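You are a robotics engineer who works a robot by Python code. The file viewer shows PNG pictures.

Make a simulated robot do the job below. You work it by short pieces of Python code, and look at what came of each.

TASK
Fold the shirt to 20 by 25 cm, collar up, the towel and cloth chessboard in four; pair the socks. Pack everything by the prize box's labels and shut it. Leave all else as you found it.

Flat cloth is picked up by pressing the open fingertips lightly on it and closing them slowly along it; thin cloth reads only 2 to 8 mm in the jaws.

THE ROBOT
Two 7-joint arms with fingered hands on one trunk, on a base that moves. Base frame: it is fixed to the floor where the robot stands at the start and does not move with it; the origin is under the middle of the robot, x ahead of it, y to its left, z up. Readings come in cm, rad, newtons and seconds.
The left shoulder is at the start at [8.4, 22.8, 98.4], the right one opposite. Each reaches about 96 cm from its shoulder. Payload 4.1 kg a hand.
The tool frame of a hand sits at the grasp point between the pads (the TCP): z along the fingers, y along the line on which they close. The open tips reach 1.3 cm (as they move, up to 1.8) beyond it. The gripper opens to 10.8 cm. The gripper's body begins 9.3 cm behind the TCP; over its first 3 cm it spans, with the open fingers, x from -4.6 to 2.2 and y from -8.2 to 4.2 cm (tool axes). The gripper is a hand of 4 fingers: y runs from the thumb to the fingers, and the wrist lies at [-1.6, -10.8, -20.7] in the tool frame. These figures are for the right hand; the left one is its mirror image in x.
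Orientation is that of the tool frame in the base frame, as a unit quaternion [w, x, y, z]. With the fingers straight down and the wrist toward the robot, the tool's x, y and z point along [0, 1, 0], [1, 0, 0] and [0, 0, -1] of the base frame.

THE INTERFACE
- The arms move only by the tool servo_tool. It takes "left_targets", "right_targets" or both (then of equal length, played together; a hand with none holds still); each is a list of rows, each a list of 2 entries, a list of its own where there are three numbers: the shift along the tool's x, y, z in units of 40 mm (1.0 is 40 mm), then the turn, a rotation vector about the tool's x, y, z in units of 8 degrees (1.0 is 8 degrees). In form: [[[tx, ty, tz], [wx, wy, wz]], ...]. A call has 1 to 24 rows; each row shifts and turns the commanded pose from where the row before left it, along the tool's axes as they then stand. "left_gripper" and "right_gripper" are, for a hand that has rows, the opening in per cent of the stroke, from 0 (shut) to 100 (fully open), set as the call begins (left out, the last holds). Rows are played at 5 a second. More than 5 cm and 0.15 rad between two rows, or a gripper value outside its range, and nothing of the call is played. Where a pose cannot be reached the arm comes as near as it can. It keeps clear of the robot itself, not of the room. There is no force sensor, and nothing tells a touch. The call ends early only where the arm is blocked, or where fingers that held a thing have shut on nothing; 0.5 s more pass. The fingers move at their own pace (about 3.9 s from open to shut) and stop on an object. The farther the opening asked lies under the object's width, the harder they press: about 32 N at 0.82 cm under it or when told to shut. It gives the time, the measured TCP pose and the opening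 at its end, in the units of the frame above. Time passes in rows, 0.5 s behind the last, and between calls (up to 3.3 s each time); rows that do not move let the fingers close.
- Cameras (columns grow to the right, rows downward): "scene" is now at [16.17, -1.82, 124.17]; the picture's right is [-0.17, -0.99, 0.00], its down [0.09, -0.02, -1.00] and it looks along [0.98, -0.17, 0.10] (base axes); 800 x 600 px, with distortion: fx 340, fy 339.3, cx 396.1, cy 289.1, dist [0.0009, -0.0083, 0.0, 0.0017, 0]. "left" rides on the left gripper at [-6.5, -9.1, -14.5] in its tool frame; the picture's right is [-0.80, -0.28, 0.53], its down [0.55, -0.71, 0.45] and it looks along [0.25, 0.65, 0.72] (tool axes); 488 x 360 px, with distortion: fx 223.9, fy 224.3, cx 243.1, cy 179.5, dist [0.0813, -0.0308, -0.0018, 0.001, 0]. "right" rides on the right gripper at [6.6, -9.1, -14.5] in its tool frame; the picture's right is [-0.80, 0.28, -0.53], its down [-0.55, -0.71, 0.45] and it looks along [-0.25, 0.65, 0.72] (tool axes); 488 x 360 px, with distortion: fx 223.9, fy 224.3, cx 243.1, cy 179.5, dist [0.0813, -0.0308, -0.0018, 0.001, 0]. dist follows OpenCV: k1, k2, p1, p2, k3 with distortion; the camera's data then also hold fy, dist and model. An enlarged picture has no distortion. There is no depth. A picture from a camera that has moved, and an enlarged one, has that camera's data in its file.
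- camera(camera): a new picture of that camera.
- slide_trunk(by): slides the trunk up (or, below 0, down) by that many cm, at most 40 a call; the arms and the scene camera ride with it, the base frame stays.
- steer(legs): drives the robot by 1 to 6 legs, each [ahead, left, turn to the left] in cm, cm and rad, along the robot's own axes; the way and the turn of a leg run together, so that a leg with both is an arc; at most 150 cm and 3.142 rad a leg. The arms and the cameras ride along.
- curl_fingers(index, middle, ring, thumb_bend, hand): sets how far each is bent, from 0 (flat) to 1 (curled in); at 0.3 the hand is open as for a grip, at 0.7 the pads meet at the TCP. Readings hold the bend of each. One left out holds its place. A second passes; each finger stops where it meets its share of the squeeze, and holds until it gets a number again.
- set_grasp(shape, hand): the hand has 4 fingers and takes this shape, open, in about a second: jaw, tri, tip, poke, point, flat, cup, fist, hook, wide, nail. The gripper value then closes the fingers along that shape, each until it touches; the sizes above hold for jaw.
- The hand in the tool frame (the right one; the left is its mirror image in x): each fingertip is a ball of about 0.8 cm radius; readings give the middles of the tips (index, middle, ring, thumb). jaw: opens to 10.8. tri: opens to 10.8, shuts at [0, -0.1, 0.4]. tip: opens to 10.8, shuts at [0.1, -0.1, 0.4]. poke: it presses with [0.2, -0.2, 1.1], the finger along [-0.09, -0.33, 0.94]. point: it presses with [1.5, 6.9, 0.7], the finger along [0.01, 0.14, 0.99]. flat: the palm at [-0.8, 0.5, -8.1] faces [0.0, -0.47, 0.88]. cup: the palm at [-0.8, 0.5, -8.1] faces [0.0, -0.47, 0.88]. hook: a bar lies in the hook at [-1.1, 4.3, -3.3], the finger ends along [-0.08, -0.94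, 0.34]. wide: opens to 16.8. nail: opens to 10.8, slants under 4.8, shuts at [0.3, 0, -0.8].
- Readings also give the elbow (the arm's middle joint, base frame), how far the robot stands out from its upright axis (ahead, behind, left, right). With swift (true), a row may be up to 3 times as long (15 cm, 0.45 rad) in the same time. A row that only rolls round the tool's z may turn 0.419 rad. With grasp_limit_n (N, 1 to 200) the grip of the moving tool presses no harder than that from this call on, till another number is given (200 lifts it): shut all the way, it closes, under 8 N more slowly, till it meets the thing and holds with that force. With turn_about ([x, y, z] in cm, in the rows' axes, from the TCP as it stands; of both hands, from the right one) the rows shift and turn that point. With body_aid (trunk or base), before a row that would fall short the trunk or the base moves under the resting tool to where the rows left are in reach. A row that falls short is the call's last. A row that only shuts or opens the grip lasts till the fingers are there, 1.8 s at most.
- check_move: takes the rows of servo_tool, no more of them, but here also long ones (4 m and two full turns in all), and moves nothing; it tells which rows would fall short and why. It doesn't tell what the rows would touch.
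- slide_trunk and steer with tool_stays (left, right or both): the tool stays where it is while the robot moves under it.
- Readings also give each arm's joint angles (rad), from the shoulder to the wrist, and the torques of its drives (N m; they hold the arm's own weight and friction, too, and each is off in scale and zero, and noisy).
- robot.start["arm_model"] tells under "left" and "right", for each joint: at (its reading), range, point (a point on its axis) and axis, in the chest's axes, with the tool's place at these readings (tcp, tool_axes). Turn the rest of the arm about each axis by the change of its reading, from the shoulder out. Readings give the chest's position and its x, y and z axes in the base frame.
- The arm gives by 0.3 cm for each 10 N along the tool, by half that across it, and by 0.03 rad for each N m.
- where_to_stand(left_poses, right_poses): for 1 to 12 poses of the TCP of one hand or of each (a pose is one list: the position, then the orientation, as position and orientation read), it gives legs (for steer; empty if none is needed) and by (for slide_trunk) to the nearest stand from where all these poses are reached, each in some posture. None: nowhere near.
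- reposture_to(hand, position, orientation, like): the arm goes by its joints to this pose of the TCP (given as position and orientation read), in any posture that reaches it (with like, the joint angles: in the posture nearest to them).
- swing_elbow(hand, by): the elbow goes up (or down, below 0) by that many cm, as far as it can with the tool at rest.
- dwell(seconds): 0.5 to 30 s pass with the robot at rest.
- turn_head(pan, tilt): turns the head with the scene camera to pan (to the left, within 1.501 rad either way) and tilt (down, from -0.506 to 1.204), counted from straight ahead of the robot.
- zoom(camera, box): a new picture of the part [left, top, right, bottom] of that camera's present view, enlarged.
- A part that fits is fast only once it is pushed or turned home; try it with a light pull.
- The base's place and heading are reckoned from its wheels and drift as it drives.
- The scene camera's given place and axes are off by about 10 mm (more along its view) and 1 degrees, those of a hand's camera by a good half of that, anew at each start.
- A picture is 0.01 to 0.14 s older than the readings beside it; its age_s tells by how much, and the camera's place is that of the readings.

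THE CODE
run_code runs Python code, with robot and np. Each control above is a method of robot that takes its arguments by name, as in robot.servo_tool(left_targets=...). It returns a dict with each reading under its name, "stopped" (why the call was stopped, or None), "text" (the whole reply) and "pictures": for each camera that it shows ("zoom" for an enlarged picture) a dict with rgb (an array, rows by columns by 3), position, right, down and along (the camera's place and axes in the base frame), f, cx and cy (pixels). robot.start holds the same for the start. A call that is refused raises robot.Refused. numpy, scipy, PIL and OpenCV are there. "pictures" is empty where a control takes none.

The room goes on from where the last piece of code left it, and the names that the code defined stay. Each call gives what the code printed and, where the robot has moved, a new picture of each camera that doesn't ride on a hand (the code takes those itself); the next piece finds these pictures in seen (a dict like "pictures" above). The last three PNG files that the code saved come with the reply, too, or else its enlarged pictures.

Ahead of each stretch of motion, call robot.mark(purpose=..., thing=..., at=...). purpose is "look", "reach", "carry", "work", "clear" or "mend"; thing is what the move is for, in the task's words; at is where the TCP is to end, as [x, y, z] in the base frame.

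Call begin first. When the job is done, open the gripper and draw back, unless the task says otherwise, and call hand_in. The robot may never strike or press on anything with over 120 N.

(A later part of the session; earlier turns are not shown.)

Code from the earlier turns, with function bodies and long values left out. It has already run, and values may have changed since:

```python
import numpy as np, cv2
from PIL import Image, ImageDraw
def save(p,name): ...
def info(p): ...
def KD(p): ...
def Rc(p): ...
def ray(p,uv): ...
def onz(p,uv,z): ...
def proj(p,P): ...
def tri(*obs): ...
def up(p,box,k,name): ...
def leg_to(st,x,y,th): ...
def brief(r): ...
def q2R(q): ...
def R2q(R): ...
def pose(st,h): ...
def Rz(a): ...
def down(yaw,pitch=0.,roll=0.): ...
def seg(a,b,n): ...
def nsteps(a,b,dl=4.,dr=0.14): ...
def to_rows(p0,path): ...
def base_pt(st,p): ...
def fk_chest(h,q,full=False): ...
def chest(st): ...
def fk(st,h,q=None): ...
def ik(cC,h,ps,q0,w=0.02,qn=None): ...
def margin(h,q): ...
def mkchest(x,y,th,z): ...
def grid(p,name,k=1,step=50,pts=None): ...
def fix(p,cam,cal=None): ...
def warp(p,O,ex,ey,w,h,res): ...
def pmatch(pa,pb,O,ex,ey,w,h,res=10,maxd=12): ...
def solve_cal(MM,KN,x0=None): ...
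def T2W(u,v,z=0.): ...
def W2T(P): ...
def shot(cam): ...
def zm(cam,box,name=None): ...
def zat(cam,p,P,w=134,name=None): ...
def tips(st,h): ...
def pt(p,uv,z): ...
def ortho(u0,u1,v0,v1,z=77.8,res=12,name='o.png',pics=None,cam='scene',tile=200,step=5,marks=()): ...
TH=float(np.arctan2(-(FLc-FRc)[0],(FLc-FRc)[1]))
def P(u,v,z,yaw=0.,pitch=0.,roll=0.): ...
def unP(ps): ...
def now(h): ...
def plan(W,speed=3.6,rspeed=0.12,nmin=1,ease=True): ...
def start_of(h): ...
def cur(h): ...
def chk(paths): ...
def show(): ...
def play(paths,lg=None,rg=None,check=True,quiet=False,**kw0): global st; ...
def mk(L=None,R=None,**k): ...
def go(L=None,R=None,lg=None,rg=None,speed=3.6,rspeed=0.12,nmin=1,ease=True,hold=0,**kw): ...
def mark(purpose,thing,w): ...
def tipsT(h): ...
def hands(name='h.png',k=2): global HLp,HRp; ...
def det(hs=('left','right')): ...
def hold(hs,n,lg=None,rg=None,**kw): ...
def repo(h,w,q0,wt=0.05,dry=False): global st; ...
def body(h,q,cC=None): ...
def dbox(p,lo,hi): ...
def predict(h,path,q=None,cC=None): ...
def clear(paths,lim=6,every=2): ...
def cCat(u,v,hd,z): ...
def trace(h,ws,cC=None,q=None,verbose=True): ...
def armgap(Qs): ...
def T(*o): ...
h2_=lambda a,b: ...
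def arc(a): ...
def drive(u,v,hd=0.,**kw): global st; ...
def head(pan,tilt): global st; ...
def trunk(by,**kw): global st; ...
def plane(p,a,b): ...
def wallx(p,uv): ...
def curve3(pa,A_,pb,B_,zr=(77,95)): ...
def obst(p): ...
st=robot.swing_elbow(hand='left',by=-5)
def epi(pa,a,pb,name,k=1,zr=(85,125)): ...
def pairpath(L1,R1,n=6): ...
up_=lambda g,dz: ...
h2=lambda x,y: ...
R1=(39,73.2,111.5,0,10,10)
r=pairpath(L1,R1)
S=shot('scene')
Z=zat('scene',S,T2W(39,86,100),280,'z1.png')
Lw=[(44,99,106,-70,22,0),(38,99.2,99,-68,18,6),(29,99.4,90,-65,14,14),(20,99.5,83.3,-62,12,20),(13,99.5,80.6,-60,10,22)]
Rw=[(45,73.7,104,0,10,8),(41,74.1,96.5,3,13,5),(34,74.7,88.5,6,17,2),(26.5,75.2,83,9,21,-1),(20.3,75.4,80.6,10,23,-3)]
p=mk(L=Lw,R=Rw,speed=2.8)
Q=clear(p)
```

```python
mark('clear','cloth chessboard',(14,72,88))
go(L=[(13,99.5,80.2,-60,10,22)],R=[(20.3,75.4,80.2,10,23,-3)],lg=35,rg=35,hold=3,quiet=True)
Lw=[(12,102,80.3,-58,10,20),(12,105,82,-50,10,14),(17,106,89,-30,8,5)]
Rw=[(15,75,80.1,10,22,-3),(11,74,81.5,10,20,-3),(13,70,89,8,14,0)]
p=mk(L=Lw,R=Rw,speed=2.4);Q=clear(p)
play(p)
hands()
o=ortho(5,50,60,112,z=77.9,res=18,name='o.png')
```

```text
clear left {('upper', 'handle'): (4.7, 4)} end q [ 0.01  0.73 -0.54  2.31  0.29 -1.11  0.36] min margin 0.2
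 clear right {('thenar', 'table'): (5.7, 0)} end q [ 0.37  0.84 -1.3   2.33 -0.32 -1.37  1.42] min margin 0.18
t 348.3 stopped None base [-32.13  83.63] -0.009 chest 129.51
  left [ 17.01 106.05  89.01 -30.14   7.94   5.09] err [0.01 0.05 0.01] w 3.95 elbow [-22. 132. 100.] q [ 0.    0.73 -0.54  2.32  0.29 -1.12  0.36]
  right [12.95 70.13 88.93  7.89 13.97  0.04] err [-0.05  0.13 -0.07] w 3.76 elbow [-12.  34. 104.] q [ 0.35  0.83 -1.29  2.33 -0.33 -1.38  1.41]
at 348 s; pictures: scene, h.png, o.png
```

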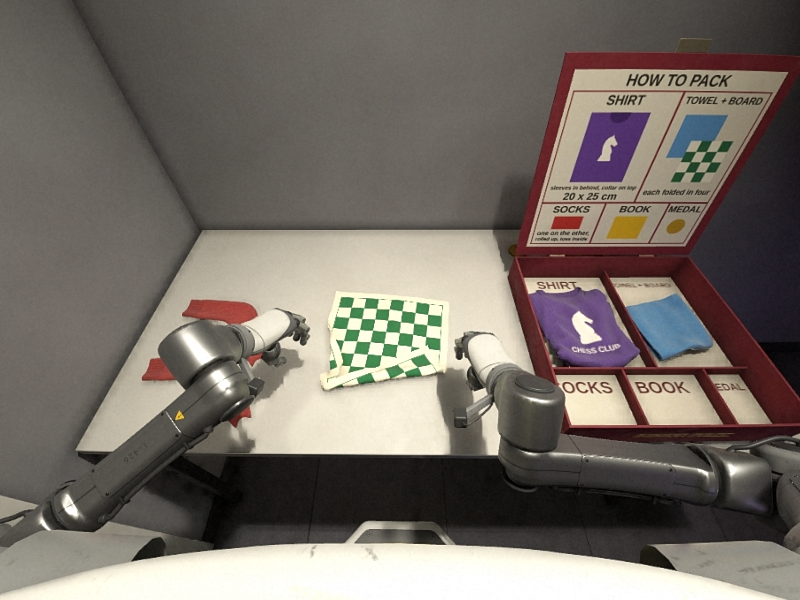

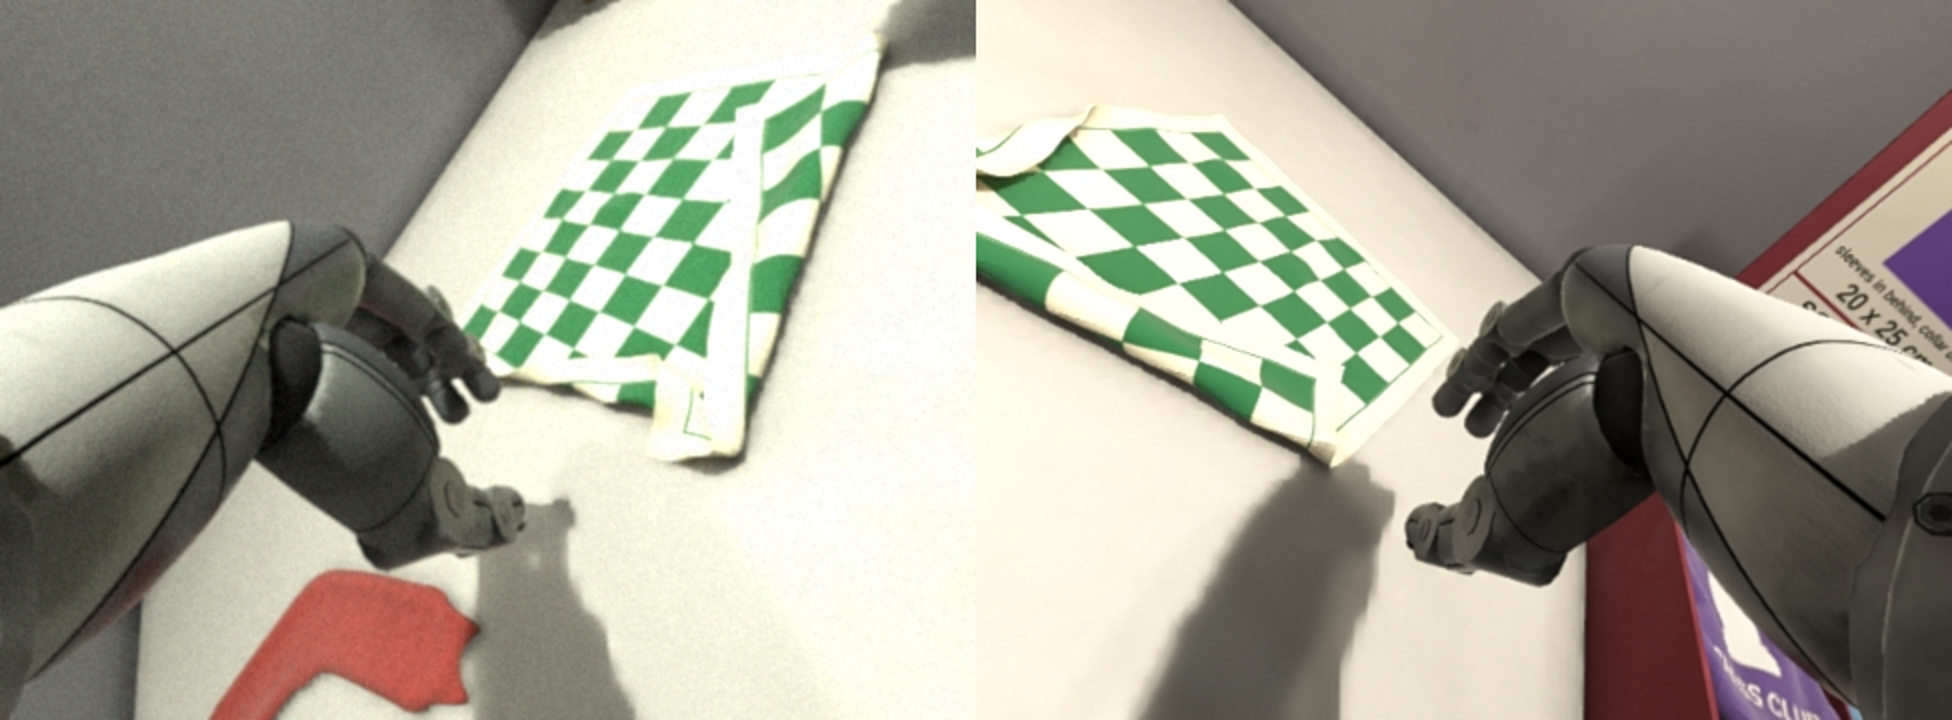

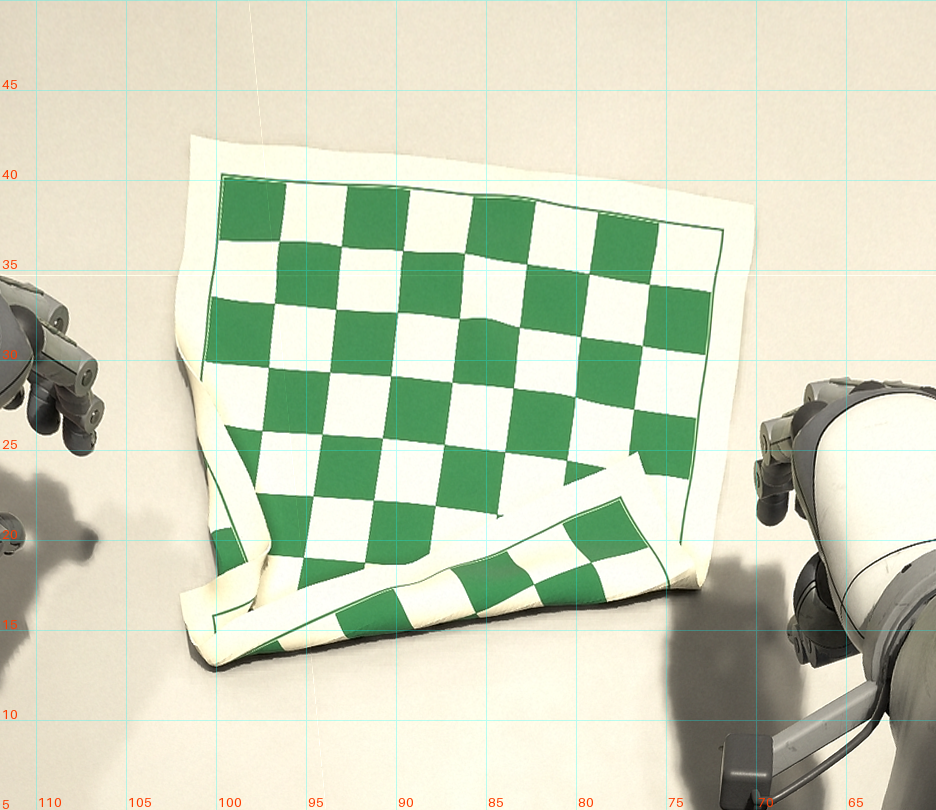

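```python
show()
o=ortho(12,34,68,104,z=77.9,res=34,name='o.png',step=2,tile=134,marks=[(25.9,95.5),(23.4,73.4)])
gL=(25.9,95.4,79.05,-3,-1,0);gR=(23.4,73.4,79.05,-3,-1,0)
p=mk(L=[(24,98,85,-10,2,1),up_(gL,2.4)],R=[(21.5,72.8,85,0,3,0),up_(gR,2.4)]);print(chk(p));Q=clear(p);armgap(Q)
```

```text
t 348.3 stopped None base [-32.13  83.63] -0.009 chest 129.51
  left [ 17.01 106.05  89.01 -30.14   7.94   5.09] err [0.01 0.05 0.01] w 3.95 elbow [-22. 132. 100.] q [ 0.    0.73 -0.54  2.32  0.29 -1.12  0.36]
  right [12.95 70.13 88.93  7.89 13.97  0.04] err [-0.05  0.13 -0.07] w 3.76 elbow [-12.  34. 104.] q [ 0.35  0.83 -1.29  2.33 -0.33 -1.38  1.41]
(True, 'every row is in reach')
 clear left {} end q [ 0.26  0.27 -0.65  1.81 -0.03 -1.36  0.73] min margin 0.31
 clear right {} end q [ 0.55  0.59 -1.18  1.9   0.1  -1.4   1.4 ] min margin 0.28
 arm gap (3.4, 'cam', 'cam', 2)
at 348 s; pictures: scene, o.png
```

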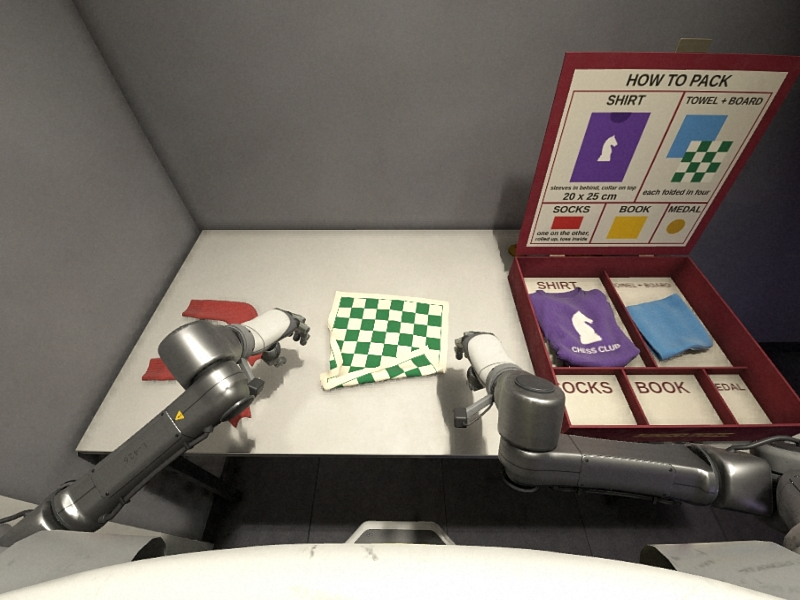

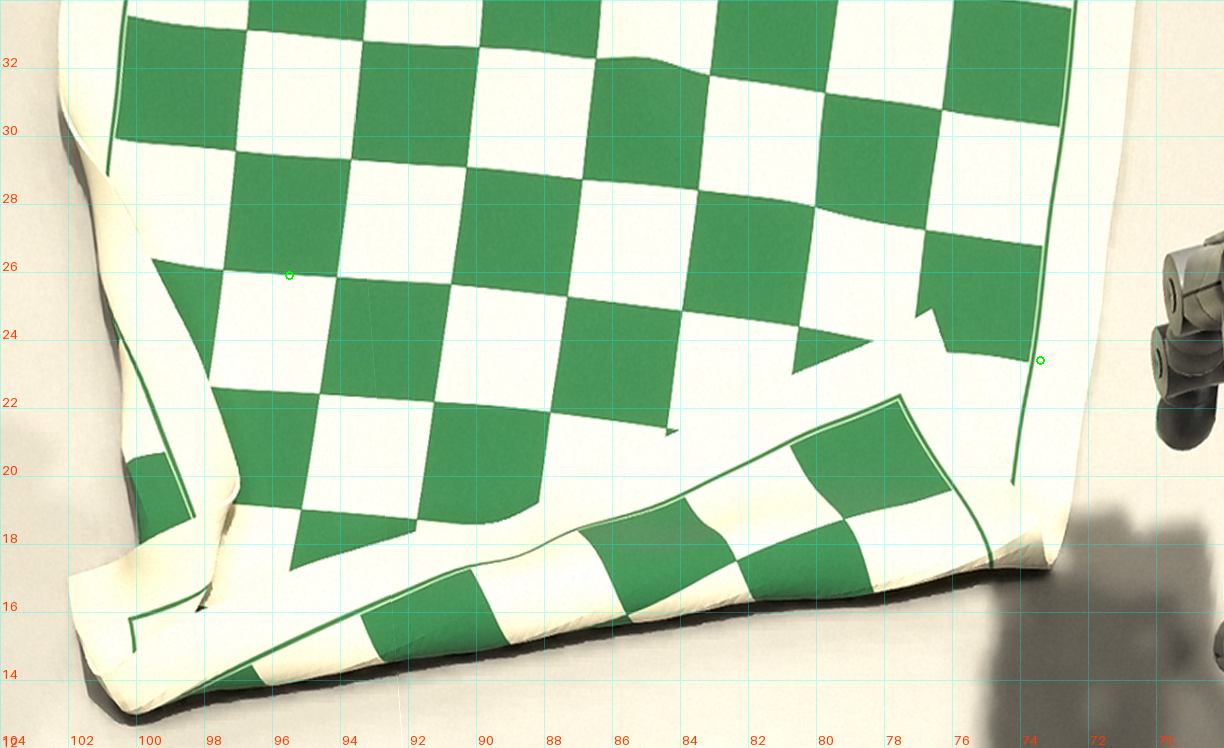

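```python
gL=(25.95,95.3,79.05,-8,-1,-2);gR=(23.4,73.35,79.05,-2,-1,2)
p=mk(L=[(24,98,85,-14,2,0),up_(gL,2.0)],R=[(21.5,72.8,85,0,3,1),up_(gR,2.0)],speed=3.0);Q=clear(p);armgap(Q)
mark('reach','cloth chessboard',gR)
play(p,lg=33,rg=33,quiet=True)
go(L=[gL],R=[gR],speed=1.0,quiet=True)
for h in('left','right'):print(now(h),st[h+'_width'],tipsT(h))
hands()
```

```text
clear left {} end q [ 0.26  0.31 -0.64  1.82  0.06 -1.29  0.67] min margin 0.23
 clear right {} end q [ 0.54  0.6  -1.17  1.9   0.1  -1.34  1.41] min margin 0.21
 arm gap (5.4, 'cam', 'cam', 3)
[25.97 95.28 79.29 -8.31 -0.71 -1.9 ] 3.72 [[28.34 94.07 78.89]
 [28.54 95.91 78.91]
 [28.88 97.65 79.16]
 [23.38 95.87 79.06]]
[23.4  73.41 79.31 -2.07 -0.67  2.05] 3.74 [[25.88 74.12 78.93]
 [25.88 72.28 78.94]
 [25.76 70.52 79.2 ]
 [20.84 73.35 79.06]]
at 352 s; pictures: scene, h.png
```

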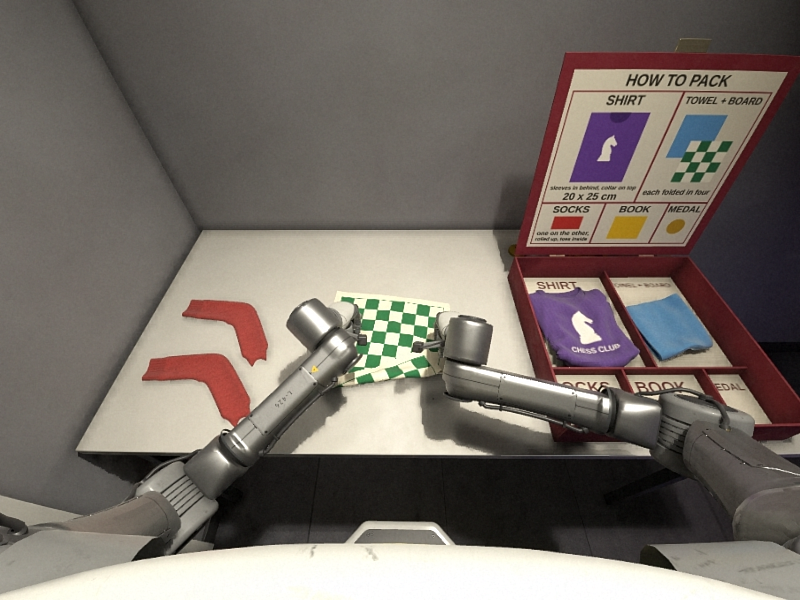

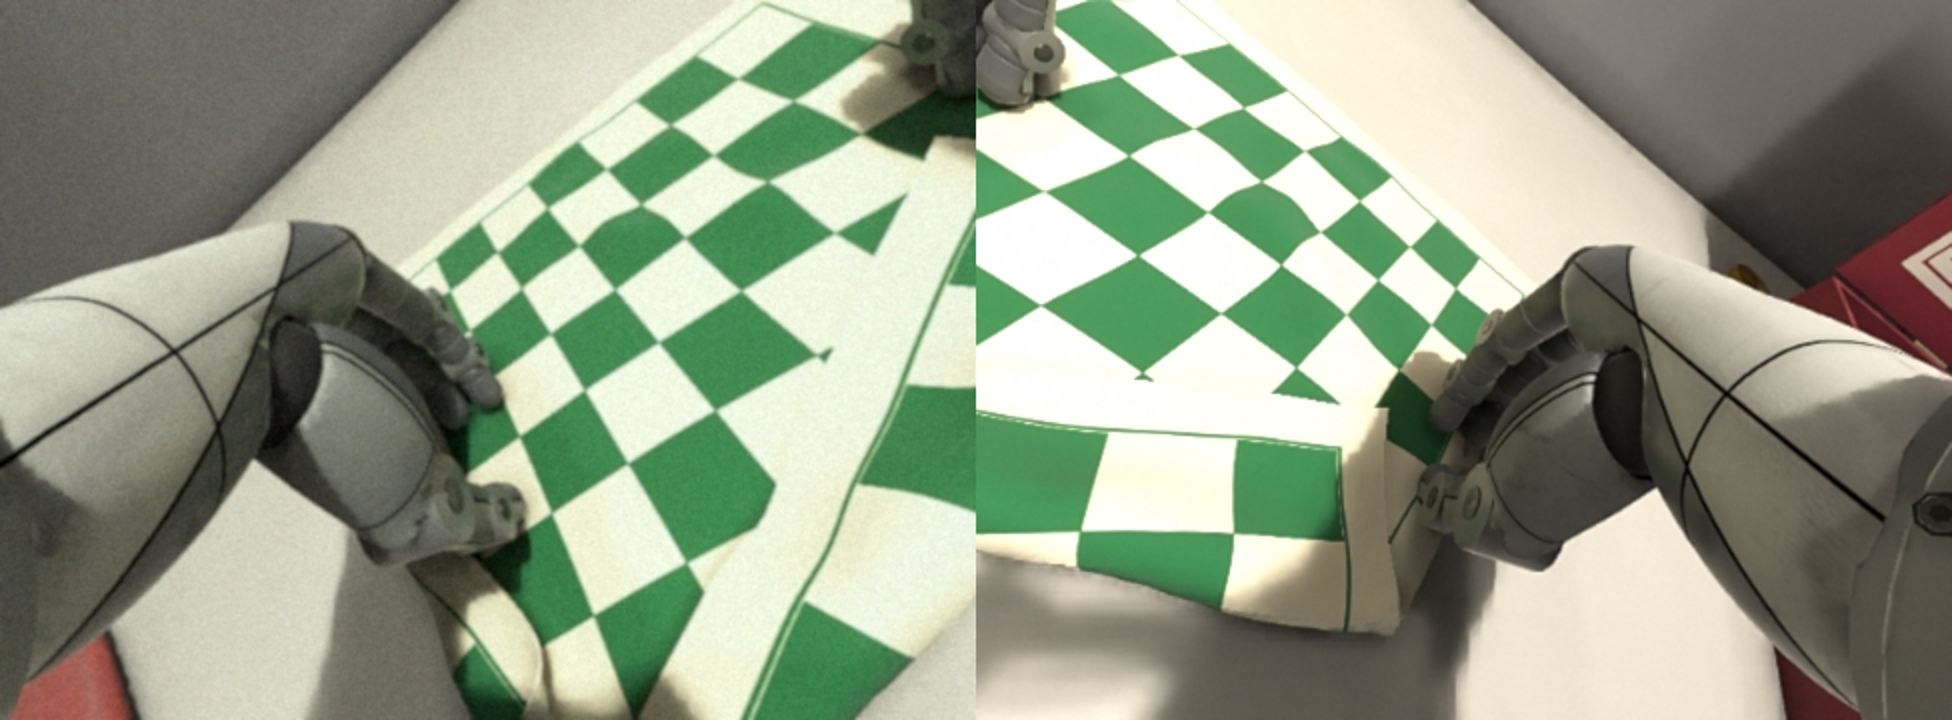

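```python
hold(('left','right'),7,lg=0,rg=0,quiet=True)
for h in('left','right'):print(now(h),st[h+'_width'],tipsT(h))
hands()
o=ortho(8,46,66,106,z=77.9,res=22,name='o.png')
```

```text
t 355.6 stopped stopped in row 3 (right hand): the held thing left the tool; the commanded pose is now the measured one base [-32.12  83.64] -0.009 chest 129.5
  left [26.02 95.29 79.24 -8.31 -1.12 -1.88] err [ 0.07 -0.01  0.19] w 0.0 elbow [-13. 117.  94.] q [ 0.24  0.3  -0.65  1.79  0.04 -1.25  0.66]
  right [23.48 73.45 79.36 -2.15 -0.94  2.27] err [0.08 0.1  0.31] w 0.0 elbow [ -4.  42. 102.] q [ 0.52  0.6  -1.19  1.87  0.08 -1.31  1.42]
time_s: 355.6
left_position: [91.16, 76.55, 79.24]
left_orientation: [0.002, 0.801, 0.598, -0.019]
left_width: 0.0
left_shape: jaw
left_bend: [0.7, 0.74, 0.71, 0.74]
left_fingertips: [[-1.02, 0.24, 0.37], [1.1, -0.83, -0.11], [2.82, 0.04, 0.1], [-0.17, -0.26, 0.19]]
left_joint angles: [0.241, 0.304, -0.646, 1.791, 0.044, -1.25, 0.661]
left_joint torques: [12.77, 0.18, 0.19, 8.64, -1.04, 0.69, -0.09]
left_elbow: [55.9, 103.1, 94.1]
right_position: [85.53, 55.29, 79.36]
right_orientation: [-0.019, 0.768, 0.64, 0.01]
right_width: 0.0
right_shape: jaw
right_bend: [0.66, 0.75, 0.72, 0.7]
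right_fing
Traceback (most recent call last):
  File "code135", line 1, in <module>
    hold(('left','right'),7,lg=0,rg=0,quiet=True)
    ~~~~^^^^^^^^^^^^^^^^^^^^^^^^^^^^^^^^^^^^^^^^^
  File "code30", line 3, in hold
    return play({h:[start_of(h)]*n for h in hs},lg,rg,check=False,**kw)
RuntimeError: stopped or off the path
at 356 s; pictures: scene
```

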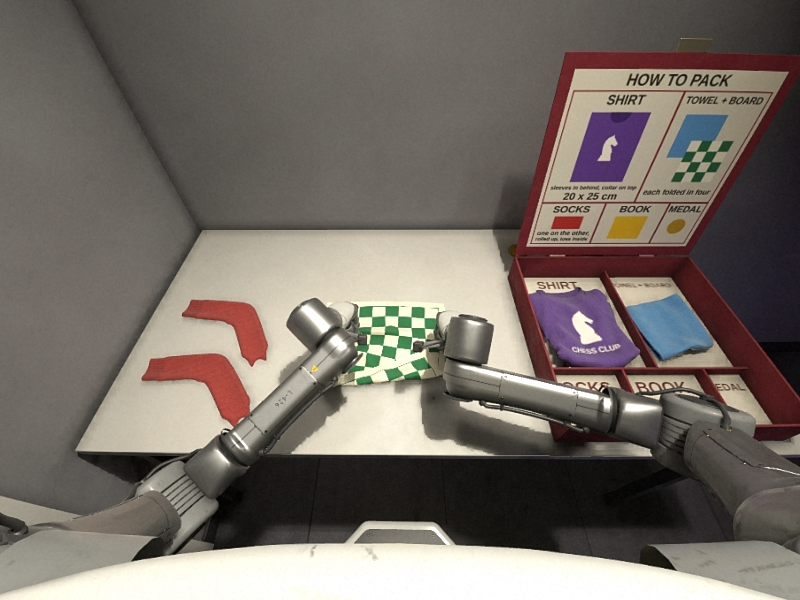

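```python
for h in('left','right'):print(now(h),st[h+'_width'],st[h+'_bend'],tipsT(h))
hands()
a=zat('left',HLp,pose(st,'left')[0],130);b=zat('right',HRp,pose(st,'right')[0],130)
Image.fromarray(np.hstack([a['rgb'],b['rgb']])).resize((1952,720),Image.LANCZOS).save('z2.png')
o=ortho(8,46,66,106,z=77.9,res=22,name='o.png')
```

```text
[26.02 95.29 79.24 -8.31 -1.12 -1.88] 0.0 [0.7, 0.74, 0.71, 0.74] [[26.1  94.24 78.9 ]
 [25.36 96.51 79.33]
 [26.46 98.08 79.05]
 [25.73 95.16 79.06]]
[23.48 73.45 79.36 -2.15 -0.94  2.27] 0.0 [0.66, 0.75, 0.72, 0.7] [[24.08 74.62 78.89]
 [22.55 72.48 79.53]
 [23.38 70.73 79.26]
 [23.74 73.74 79.13]]
at 361 s; pictures: h.png, z2.png, o.png
```

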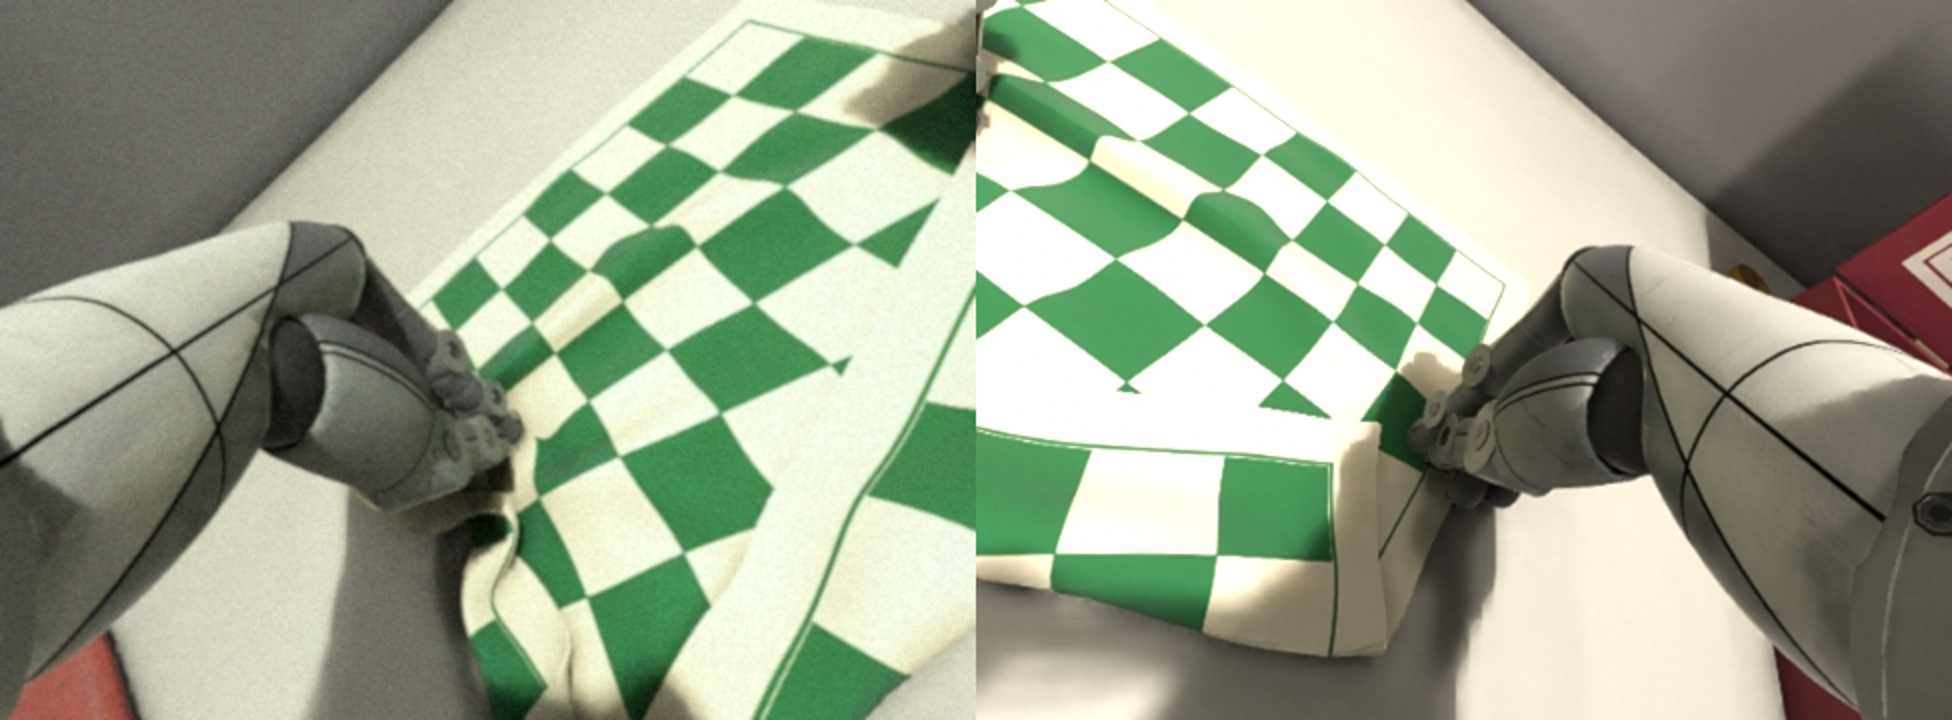

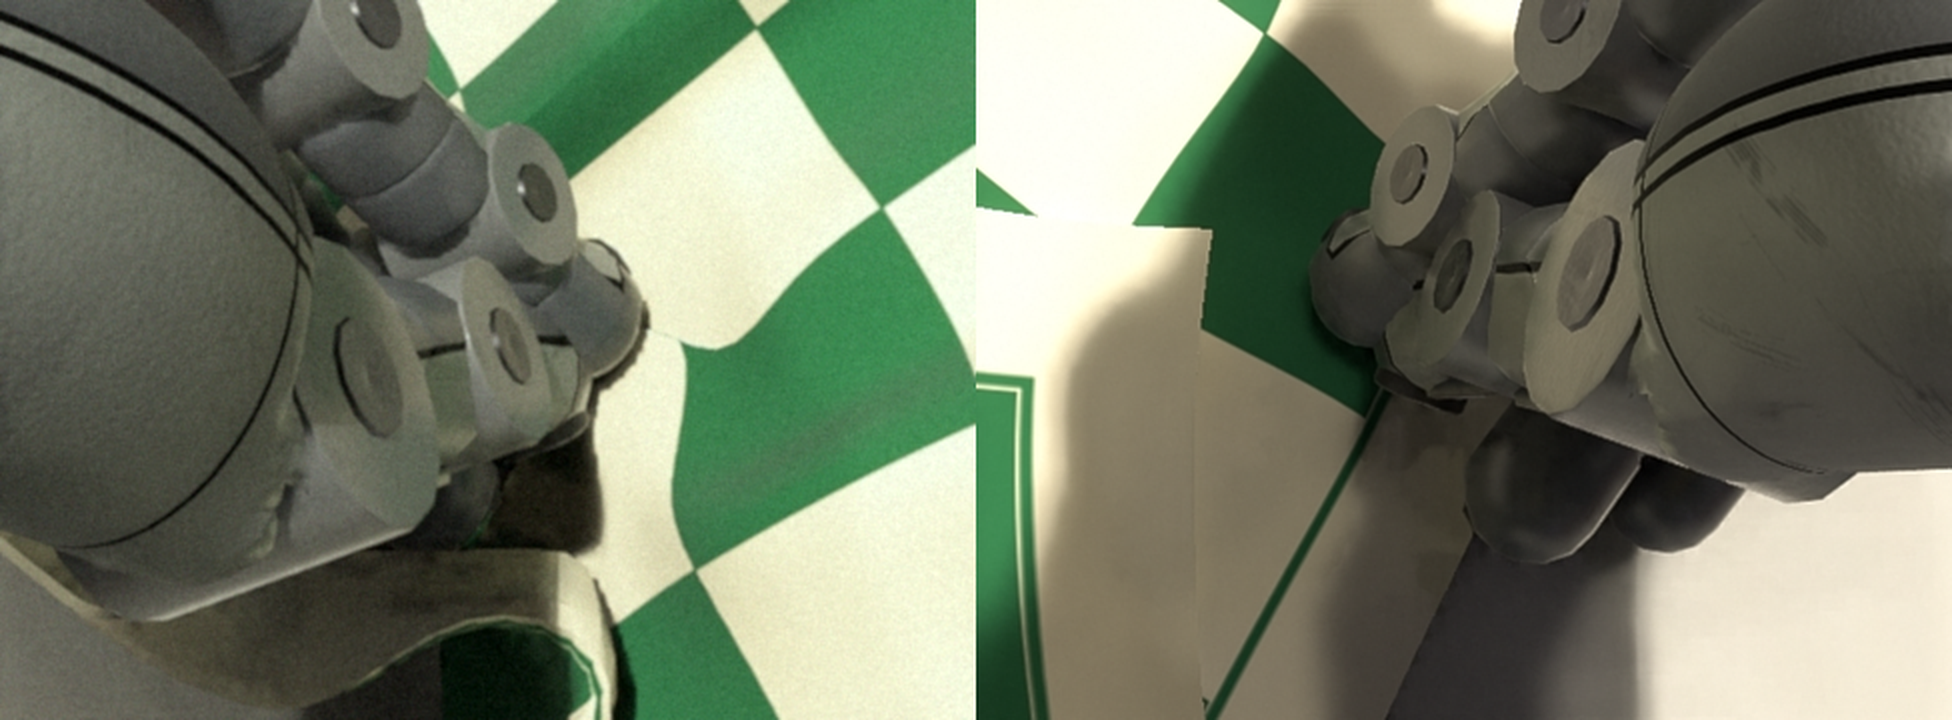

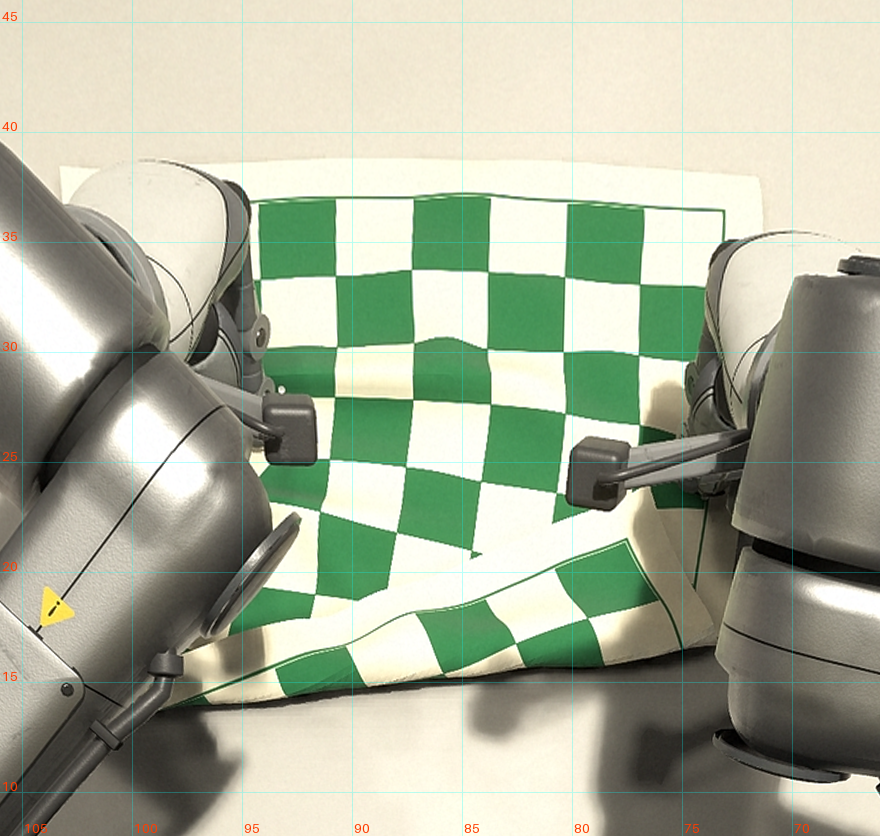

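```python
mark('mend','cloth chessboard',gR)
l=cur('left');r=cur('right')
go(L=[(l[0],l[1],80.2,-8,-1,-2)],R=[(r[0],r[1],80.6,-2,-2,2)],speed=1.2,quiet=True)
go(L=[(l[0]-0.3,l[1],83.5,-8,-1,-2)],R=[(22.8,74.2,81.3,-2,-3,2)],rg=48,speed=1.0,hold=3,quiet=True)
for h in('left','right'):print(now(h),st[h+'_width'],st[h+'_bend'],tipsT(h))
hands()
a=zat('left',HLp,pose(st,'left')[0],150);b=zm('right',[0,0,150,110])
Image.fromarray(np.hstack([a['rgb'],b['rgb'][:360] if b['rgb'].shape[0]>=360 else np.pad(b['rgb'],((0,360-b['rgb'].shape[0]),(0,0),(0,0)))])).resize((1952,720),Image.LANCZOS).save('z2.png')
o=ortho(8,46,66,106,z=77.9,res=22,name='o.png')
```

```text
[25.67 95.36 83.42 -8.31 -1.12 -1.88] 0.0 [0.69, 0.72, 0.71, 0.67] [[25.97 94.28 82.87]
 [25.85 96.44 83.19]
 [26.51 98.08 83.27]
 [25.23 95.23 83.42]]
[22.77 74.14 81.28 -2.13 -2.85  1.78] 5.04 [0.51, 0.51, 0.51, 0.52] [[26.09 74.88 80.63]
 [25.98 73.01 80.75]
 [26.08 71.21 81.04]
 [19.33 74.03 81.1 ]]
at 364 s; pictures: scene, h.png, z2.png, o.png
```

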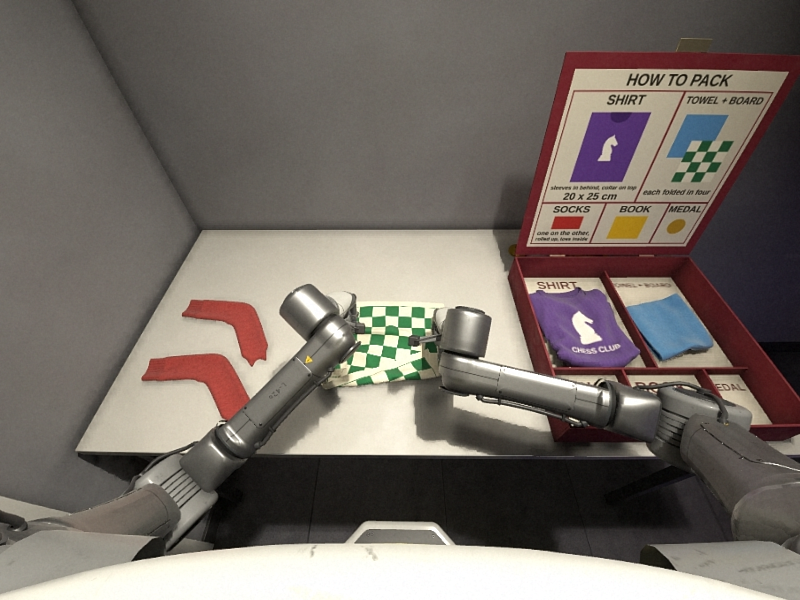

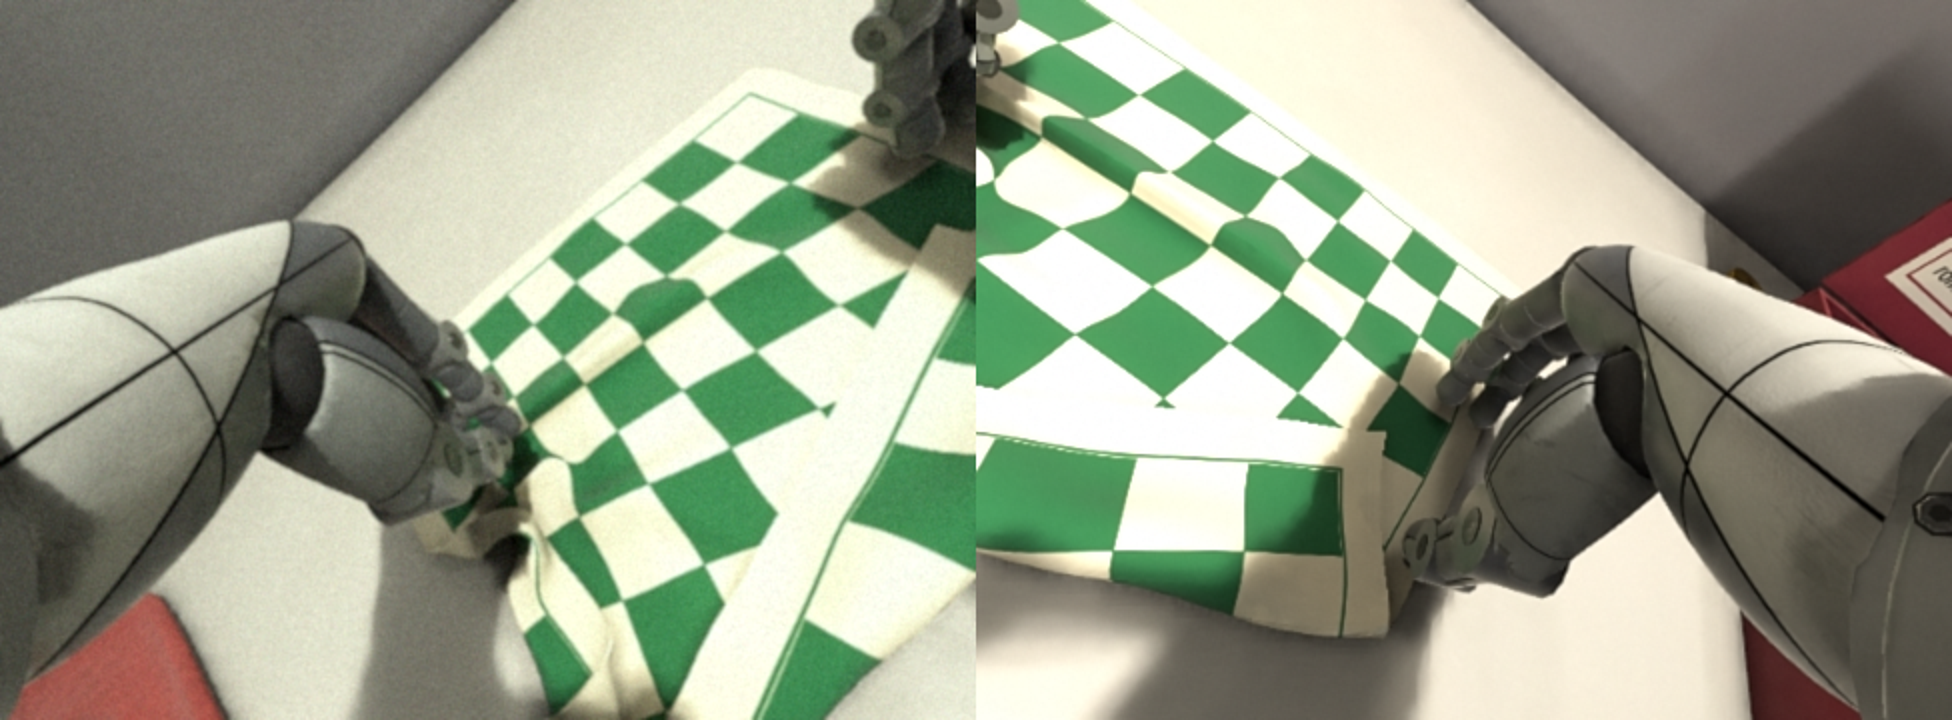

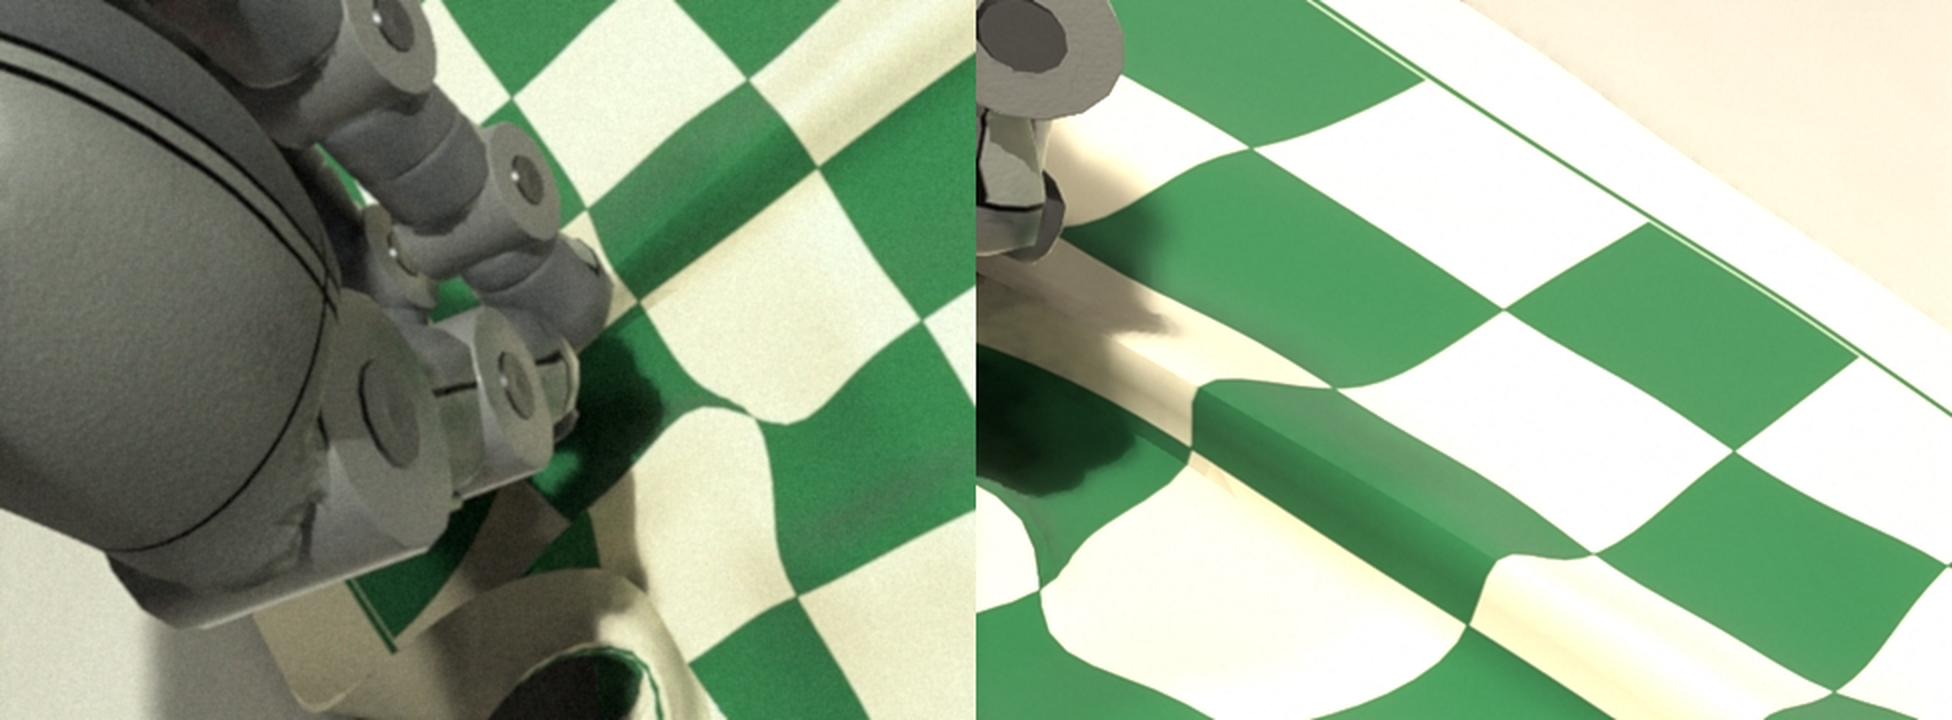

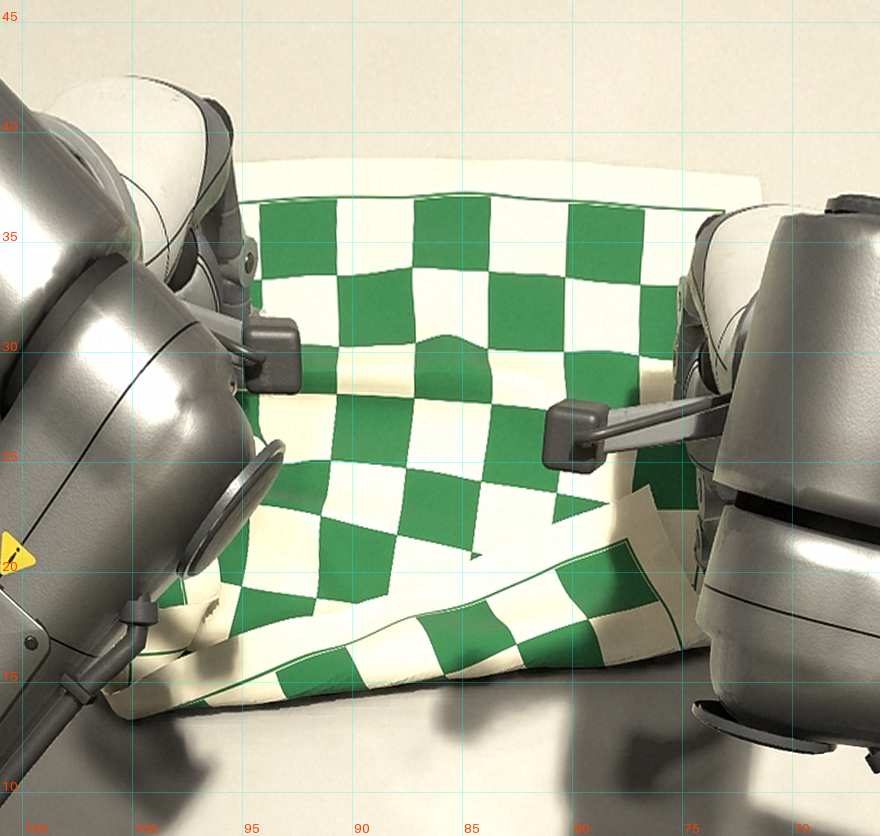

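```python
for n,uv,z in [('r3/4 c2|3',(640,300),77.9),('mid c2|3',(750,412),78.6),('r5/6 c2|3',(797,597),77.9),('r3/4 c3|4',(818,166),77.9),('mid c3|4',(921,320),77.9),('r2/3 c2|3',(587,211),77.9),('mid c1|2',(572,521),77.9),('r5/6 c1|2',(690,663),77.9),('flap',(640,590),80),('flap2',(690,680),79.5),('edge',(400,650),77.9)]:
    print(n,pt(a,h2(*uv),z).round(1))
print('bump',T((a,h2(750,412)),(b,h2(1040-976,592))))
for n,uv in [('mid@line',(1425,476)),('r3/4@line',(1449,425)),('B',(1385,433)),('flapedge',(1385,500)),('flapedge',(1385,550)),('fold',(1388,635)),('edge',(1405,600)),('edge',(1462,470))]:
    print(n,pt(HRp,h2(uv[0]-976,uv[1]),77.9).round(1),pt(HRp,h2(uv[0]-976,uv[1]),78.8).round(1))
```

```text
r3/4 c2|3 [28.4 94.2 77.9]
mid c2|3 [25.4 93.7 78.6]
r5/6 c2|3 [23.1 94.7 77.9]
r3/4 c3|4 [28.3 90.6 77.9]
mid c3|4 [25.2 90.9 77.9]
r2/3 c2|3 [30.5 94.1 77.9]
mid c1|2 [26.1 97.1 77.9]
r5/6 c1|2 [23.3 96.6 77.9]
flap [23.7 96.1 80. ]
flap2 [22.5 96.2 79.5]
edge [ 26.2 100.6  77.9]
bump (array([25.64, 93.8 , 77.93]), array([0.05, 0.05]))
mid@line [23.2 73.7 77.9] [22.8 74.  78.8]
r3/4@line [26.2 73.4 77.9] [25.6 73.7 78.8]
B [24.1 76.3 77.9] [23.7 76.5 78.8]
flapedge [21.3 75.  77.9] [21.  75.3 78.8]
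flapedge [19.5 74.2 77.9] [19.3 74.5 78.8]
fold [16.9 72.9 77.9] [16.8 73.2 78.8]
edge [18.2 72.7 77.9] [18.  73.  78.8]
edge [24.3 72.  77.9] [23.9 72.4 78.8]
at 364 s; pictures: none, as the robot has not moved
```

```python
gL=(25.7,93.9,78.95,-11,1.5,-3);gR=(23.2,73.7,78.95,1,1.5,3)
p=mk(L=[(25.7,94.2,82.4,-11,1,-3),up_(gL,1.5),gL],R=[(23.1,73.8,81,0,0,3),up_(gR,1.5),gR],speed=0.9);Q=clear(p);armgap(Q)
for h in p:p[h]=[p[h][0]]*3+p[h]
play(p,lg=38,rg=48,quiet=True)
for h in('left','right'):print(now(h),st[h+'_width'],tipsT(h))
hands('h0.png')
def back(g,d): return (g[0]-d*np.cos(np.radians(g[3])),g[1]-d*np.sin(np.radians(g[3])))+tuple(g[2:])
pp={'left':[P(*back(gL,0.24*min(k,5))) for k in range(1,8)],'right':[P(*back(gR,0.24*k)) for k in range(1,8)]}
play(pp,lg=13,rg=13,check=False,quiet=True)
for h in('left','right'):print(now(h),st[h+'_width'],tipsT(h))
hands()
```

```text
clear left {} end q [ 0.22  0.3  -0.66  1.78  0.03 -1.17  0.64] min margin 0.63
 clear right {} end q [ 0.5   0.61 -1.2   1.86  0.02 -1.23  1.41] min margin 0.6
 arm gap (5.0, 'cam', 'cam', 0)
[ 25.63  93.91  79.36 -11.23   1.13  -2.77] 4.07 [[28.2  92.61 79.  ]
 [28.67 94.33 78.97]
 [28.93 96.07 79.17]
 [22.93 94.6  79.01]]
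[23.13 73.7  79.41  1.29  1.37  2.92] 5.12 [[26.44 74.64 79.02]
 [26.43 72.86 78.99]
 [26.63 70.97 79.37]
 [19.73 73.39 78.98]]
[ 24.52  94.14  79.18 -11.05   1.66  -3.01] 0.82 [[25.07 93.18 78.93]
 [25.76 94.88 78.88]
 [25.73 96.75 78.99]
 [23.8  94.14 79.07]]
[21.53 73.66 79.26  1.11  1.92  3.04] 0.69 [[22.14 74.57 78.88]
 [22.28 72.63 78.95]
 [21.99 70.85 78.99]
 [20.66 73.78 79.19]]
at 369 s; pictures: scene, h0.png, h.png
```

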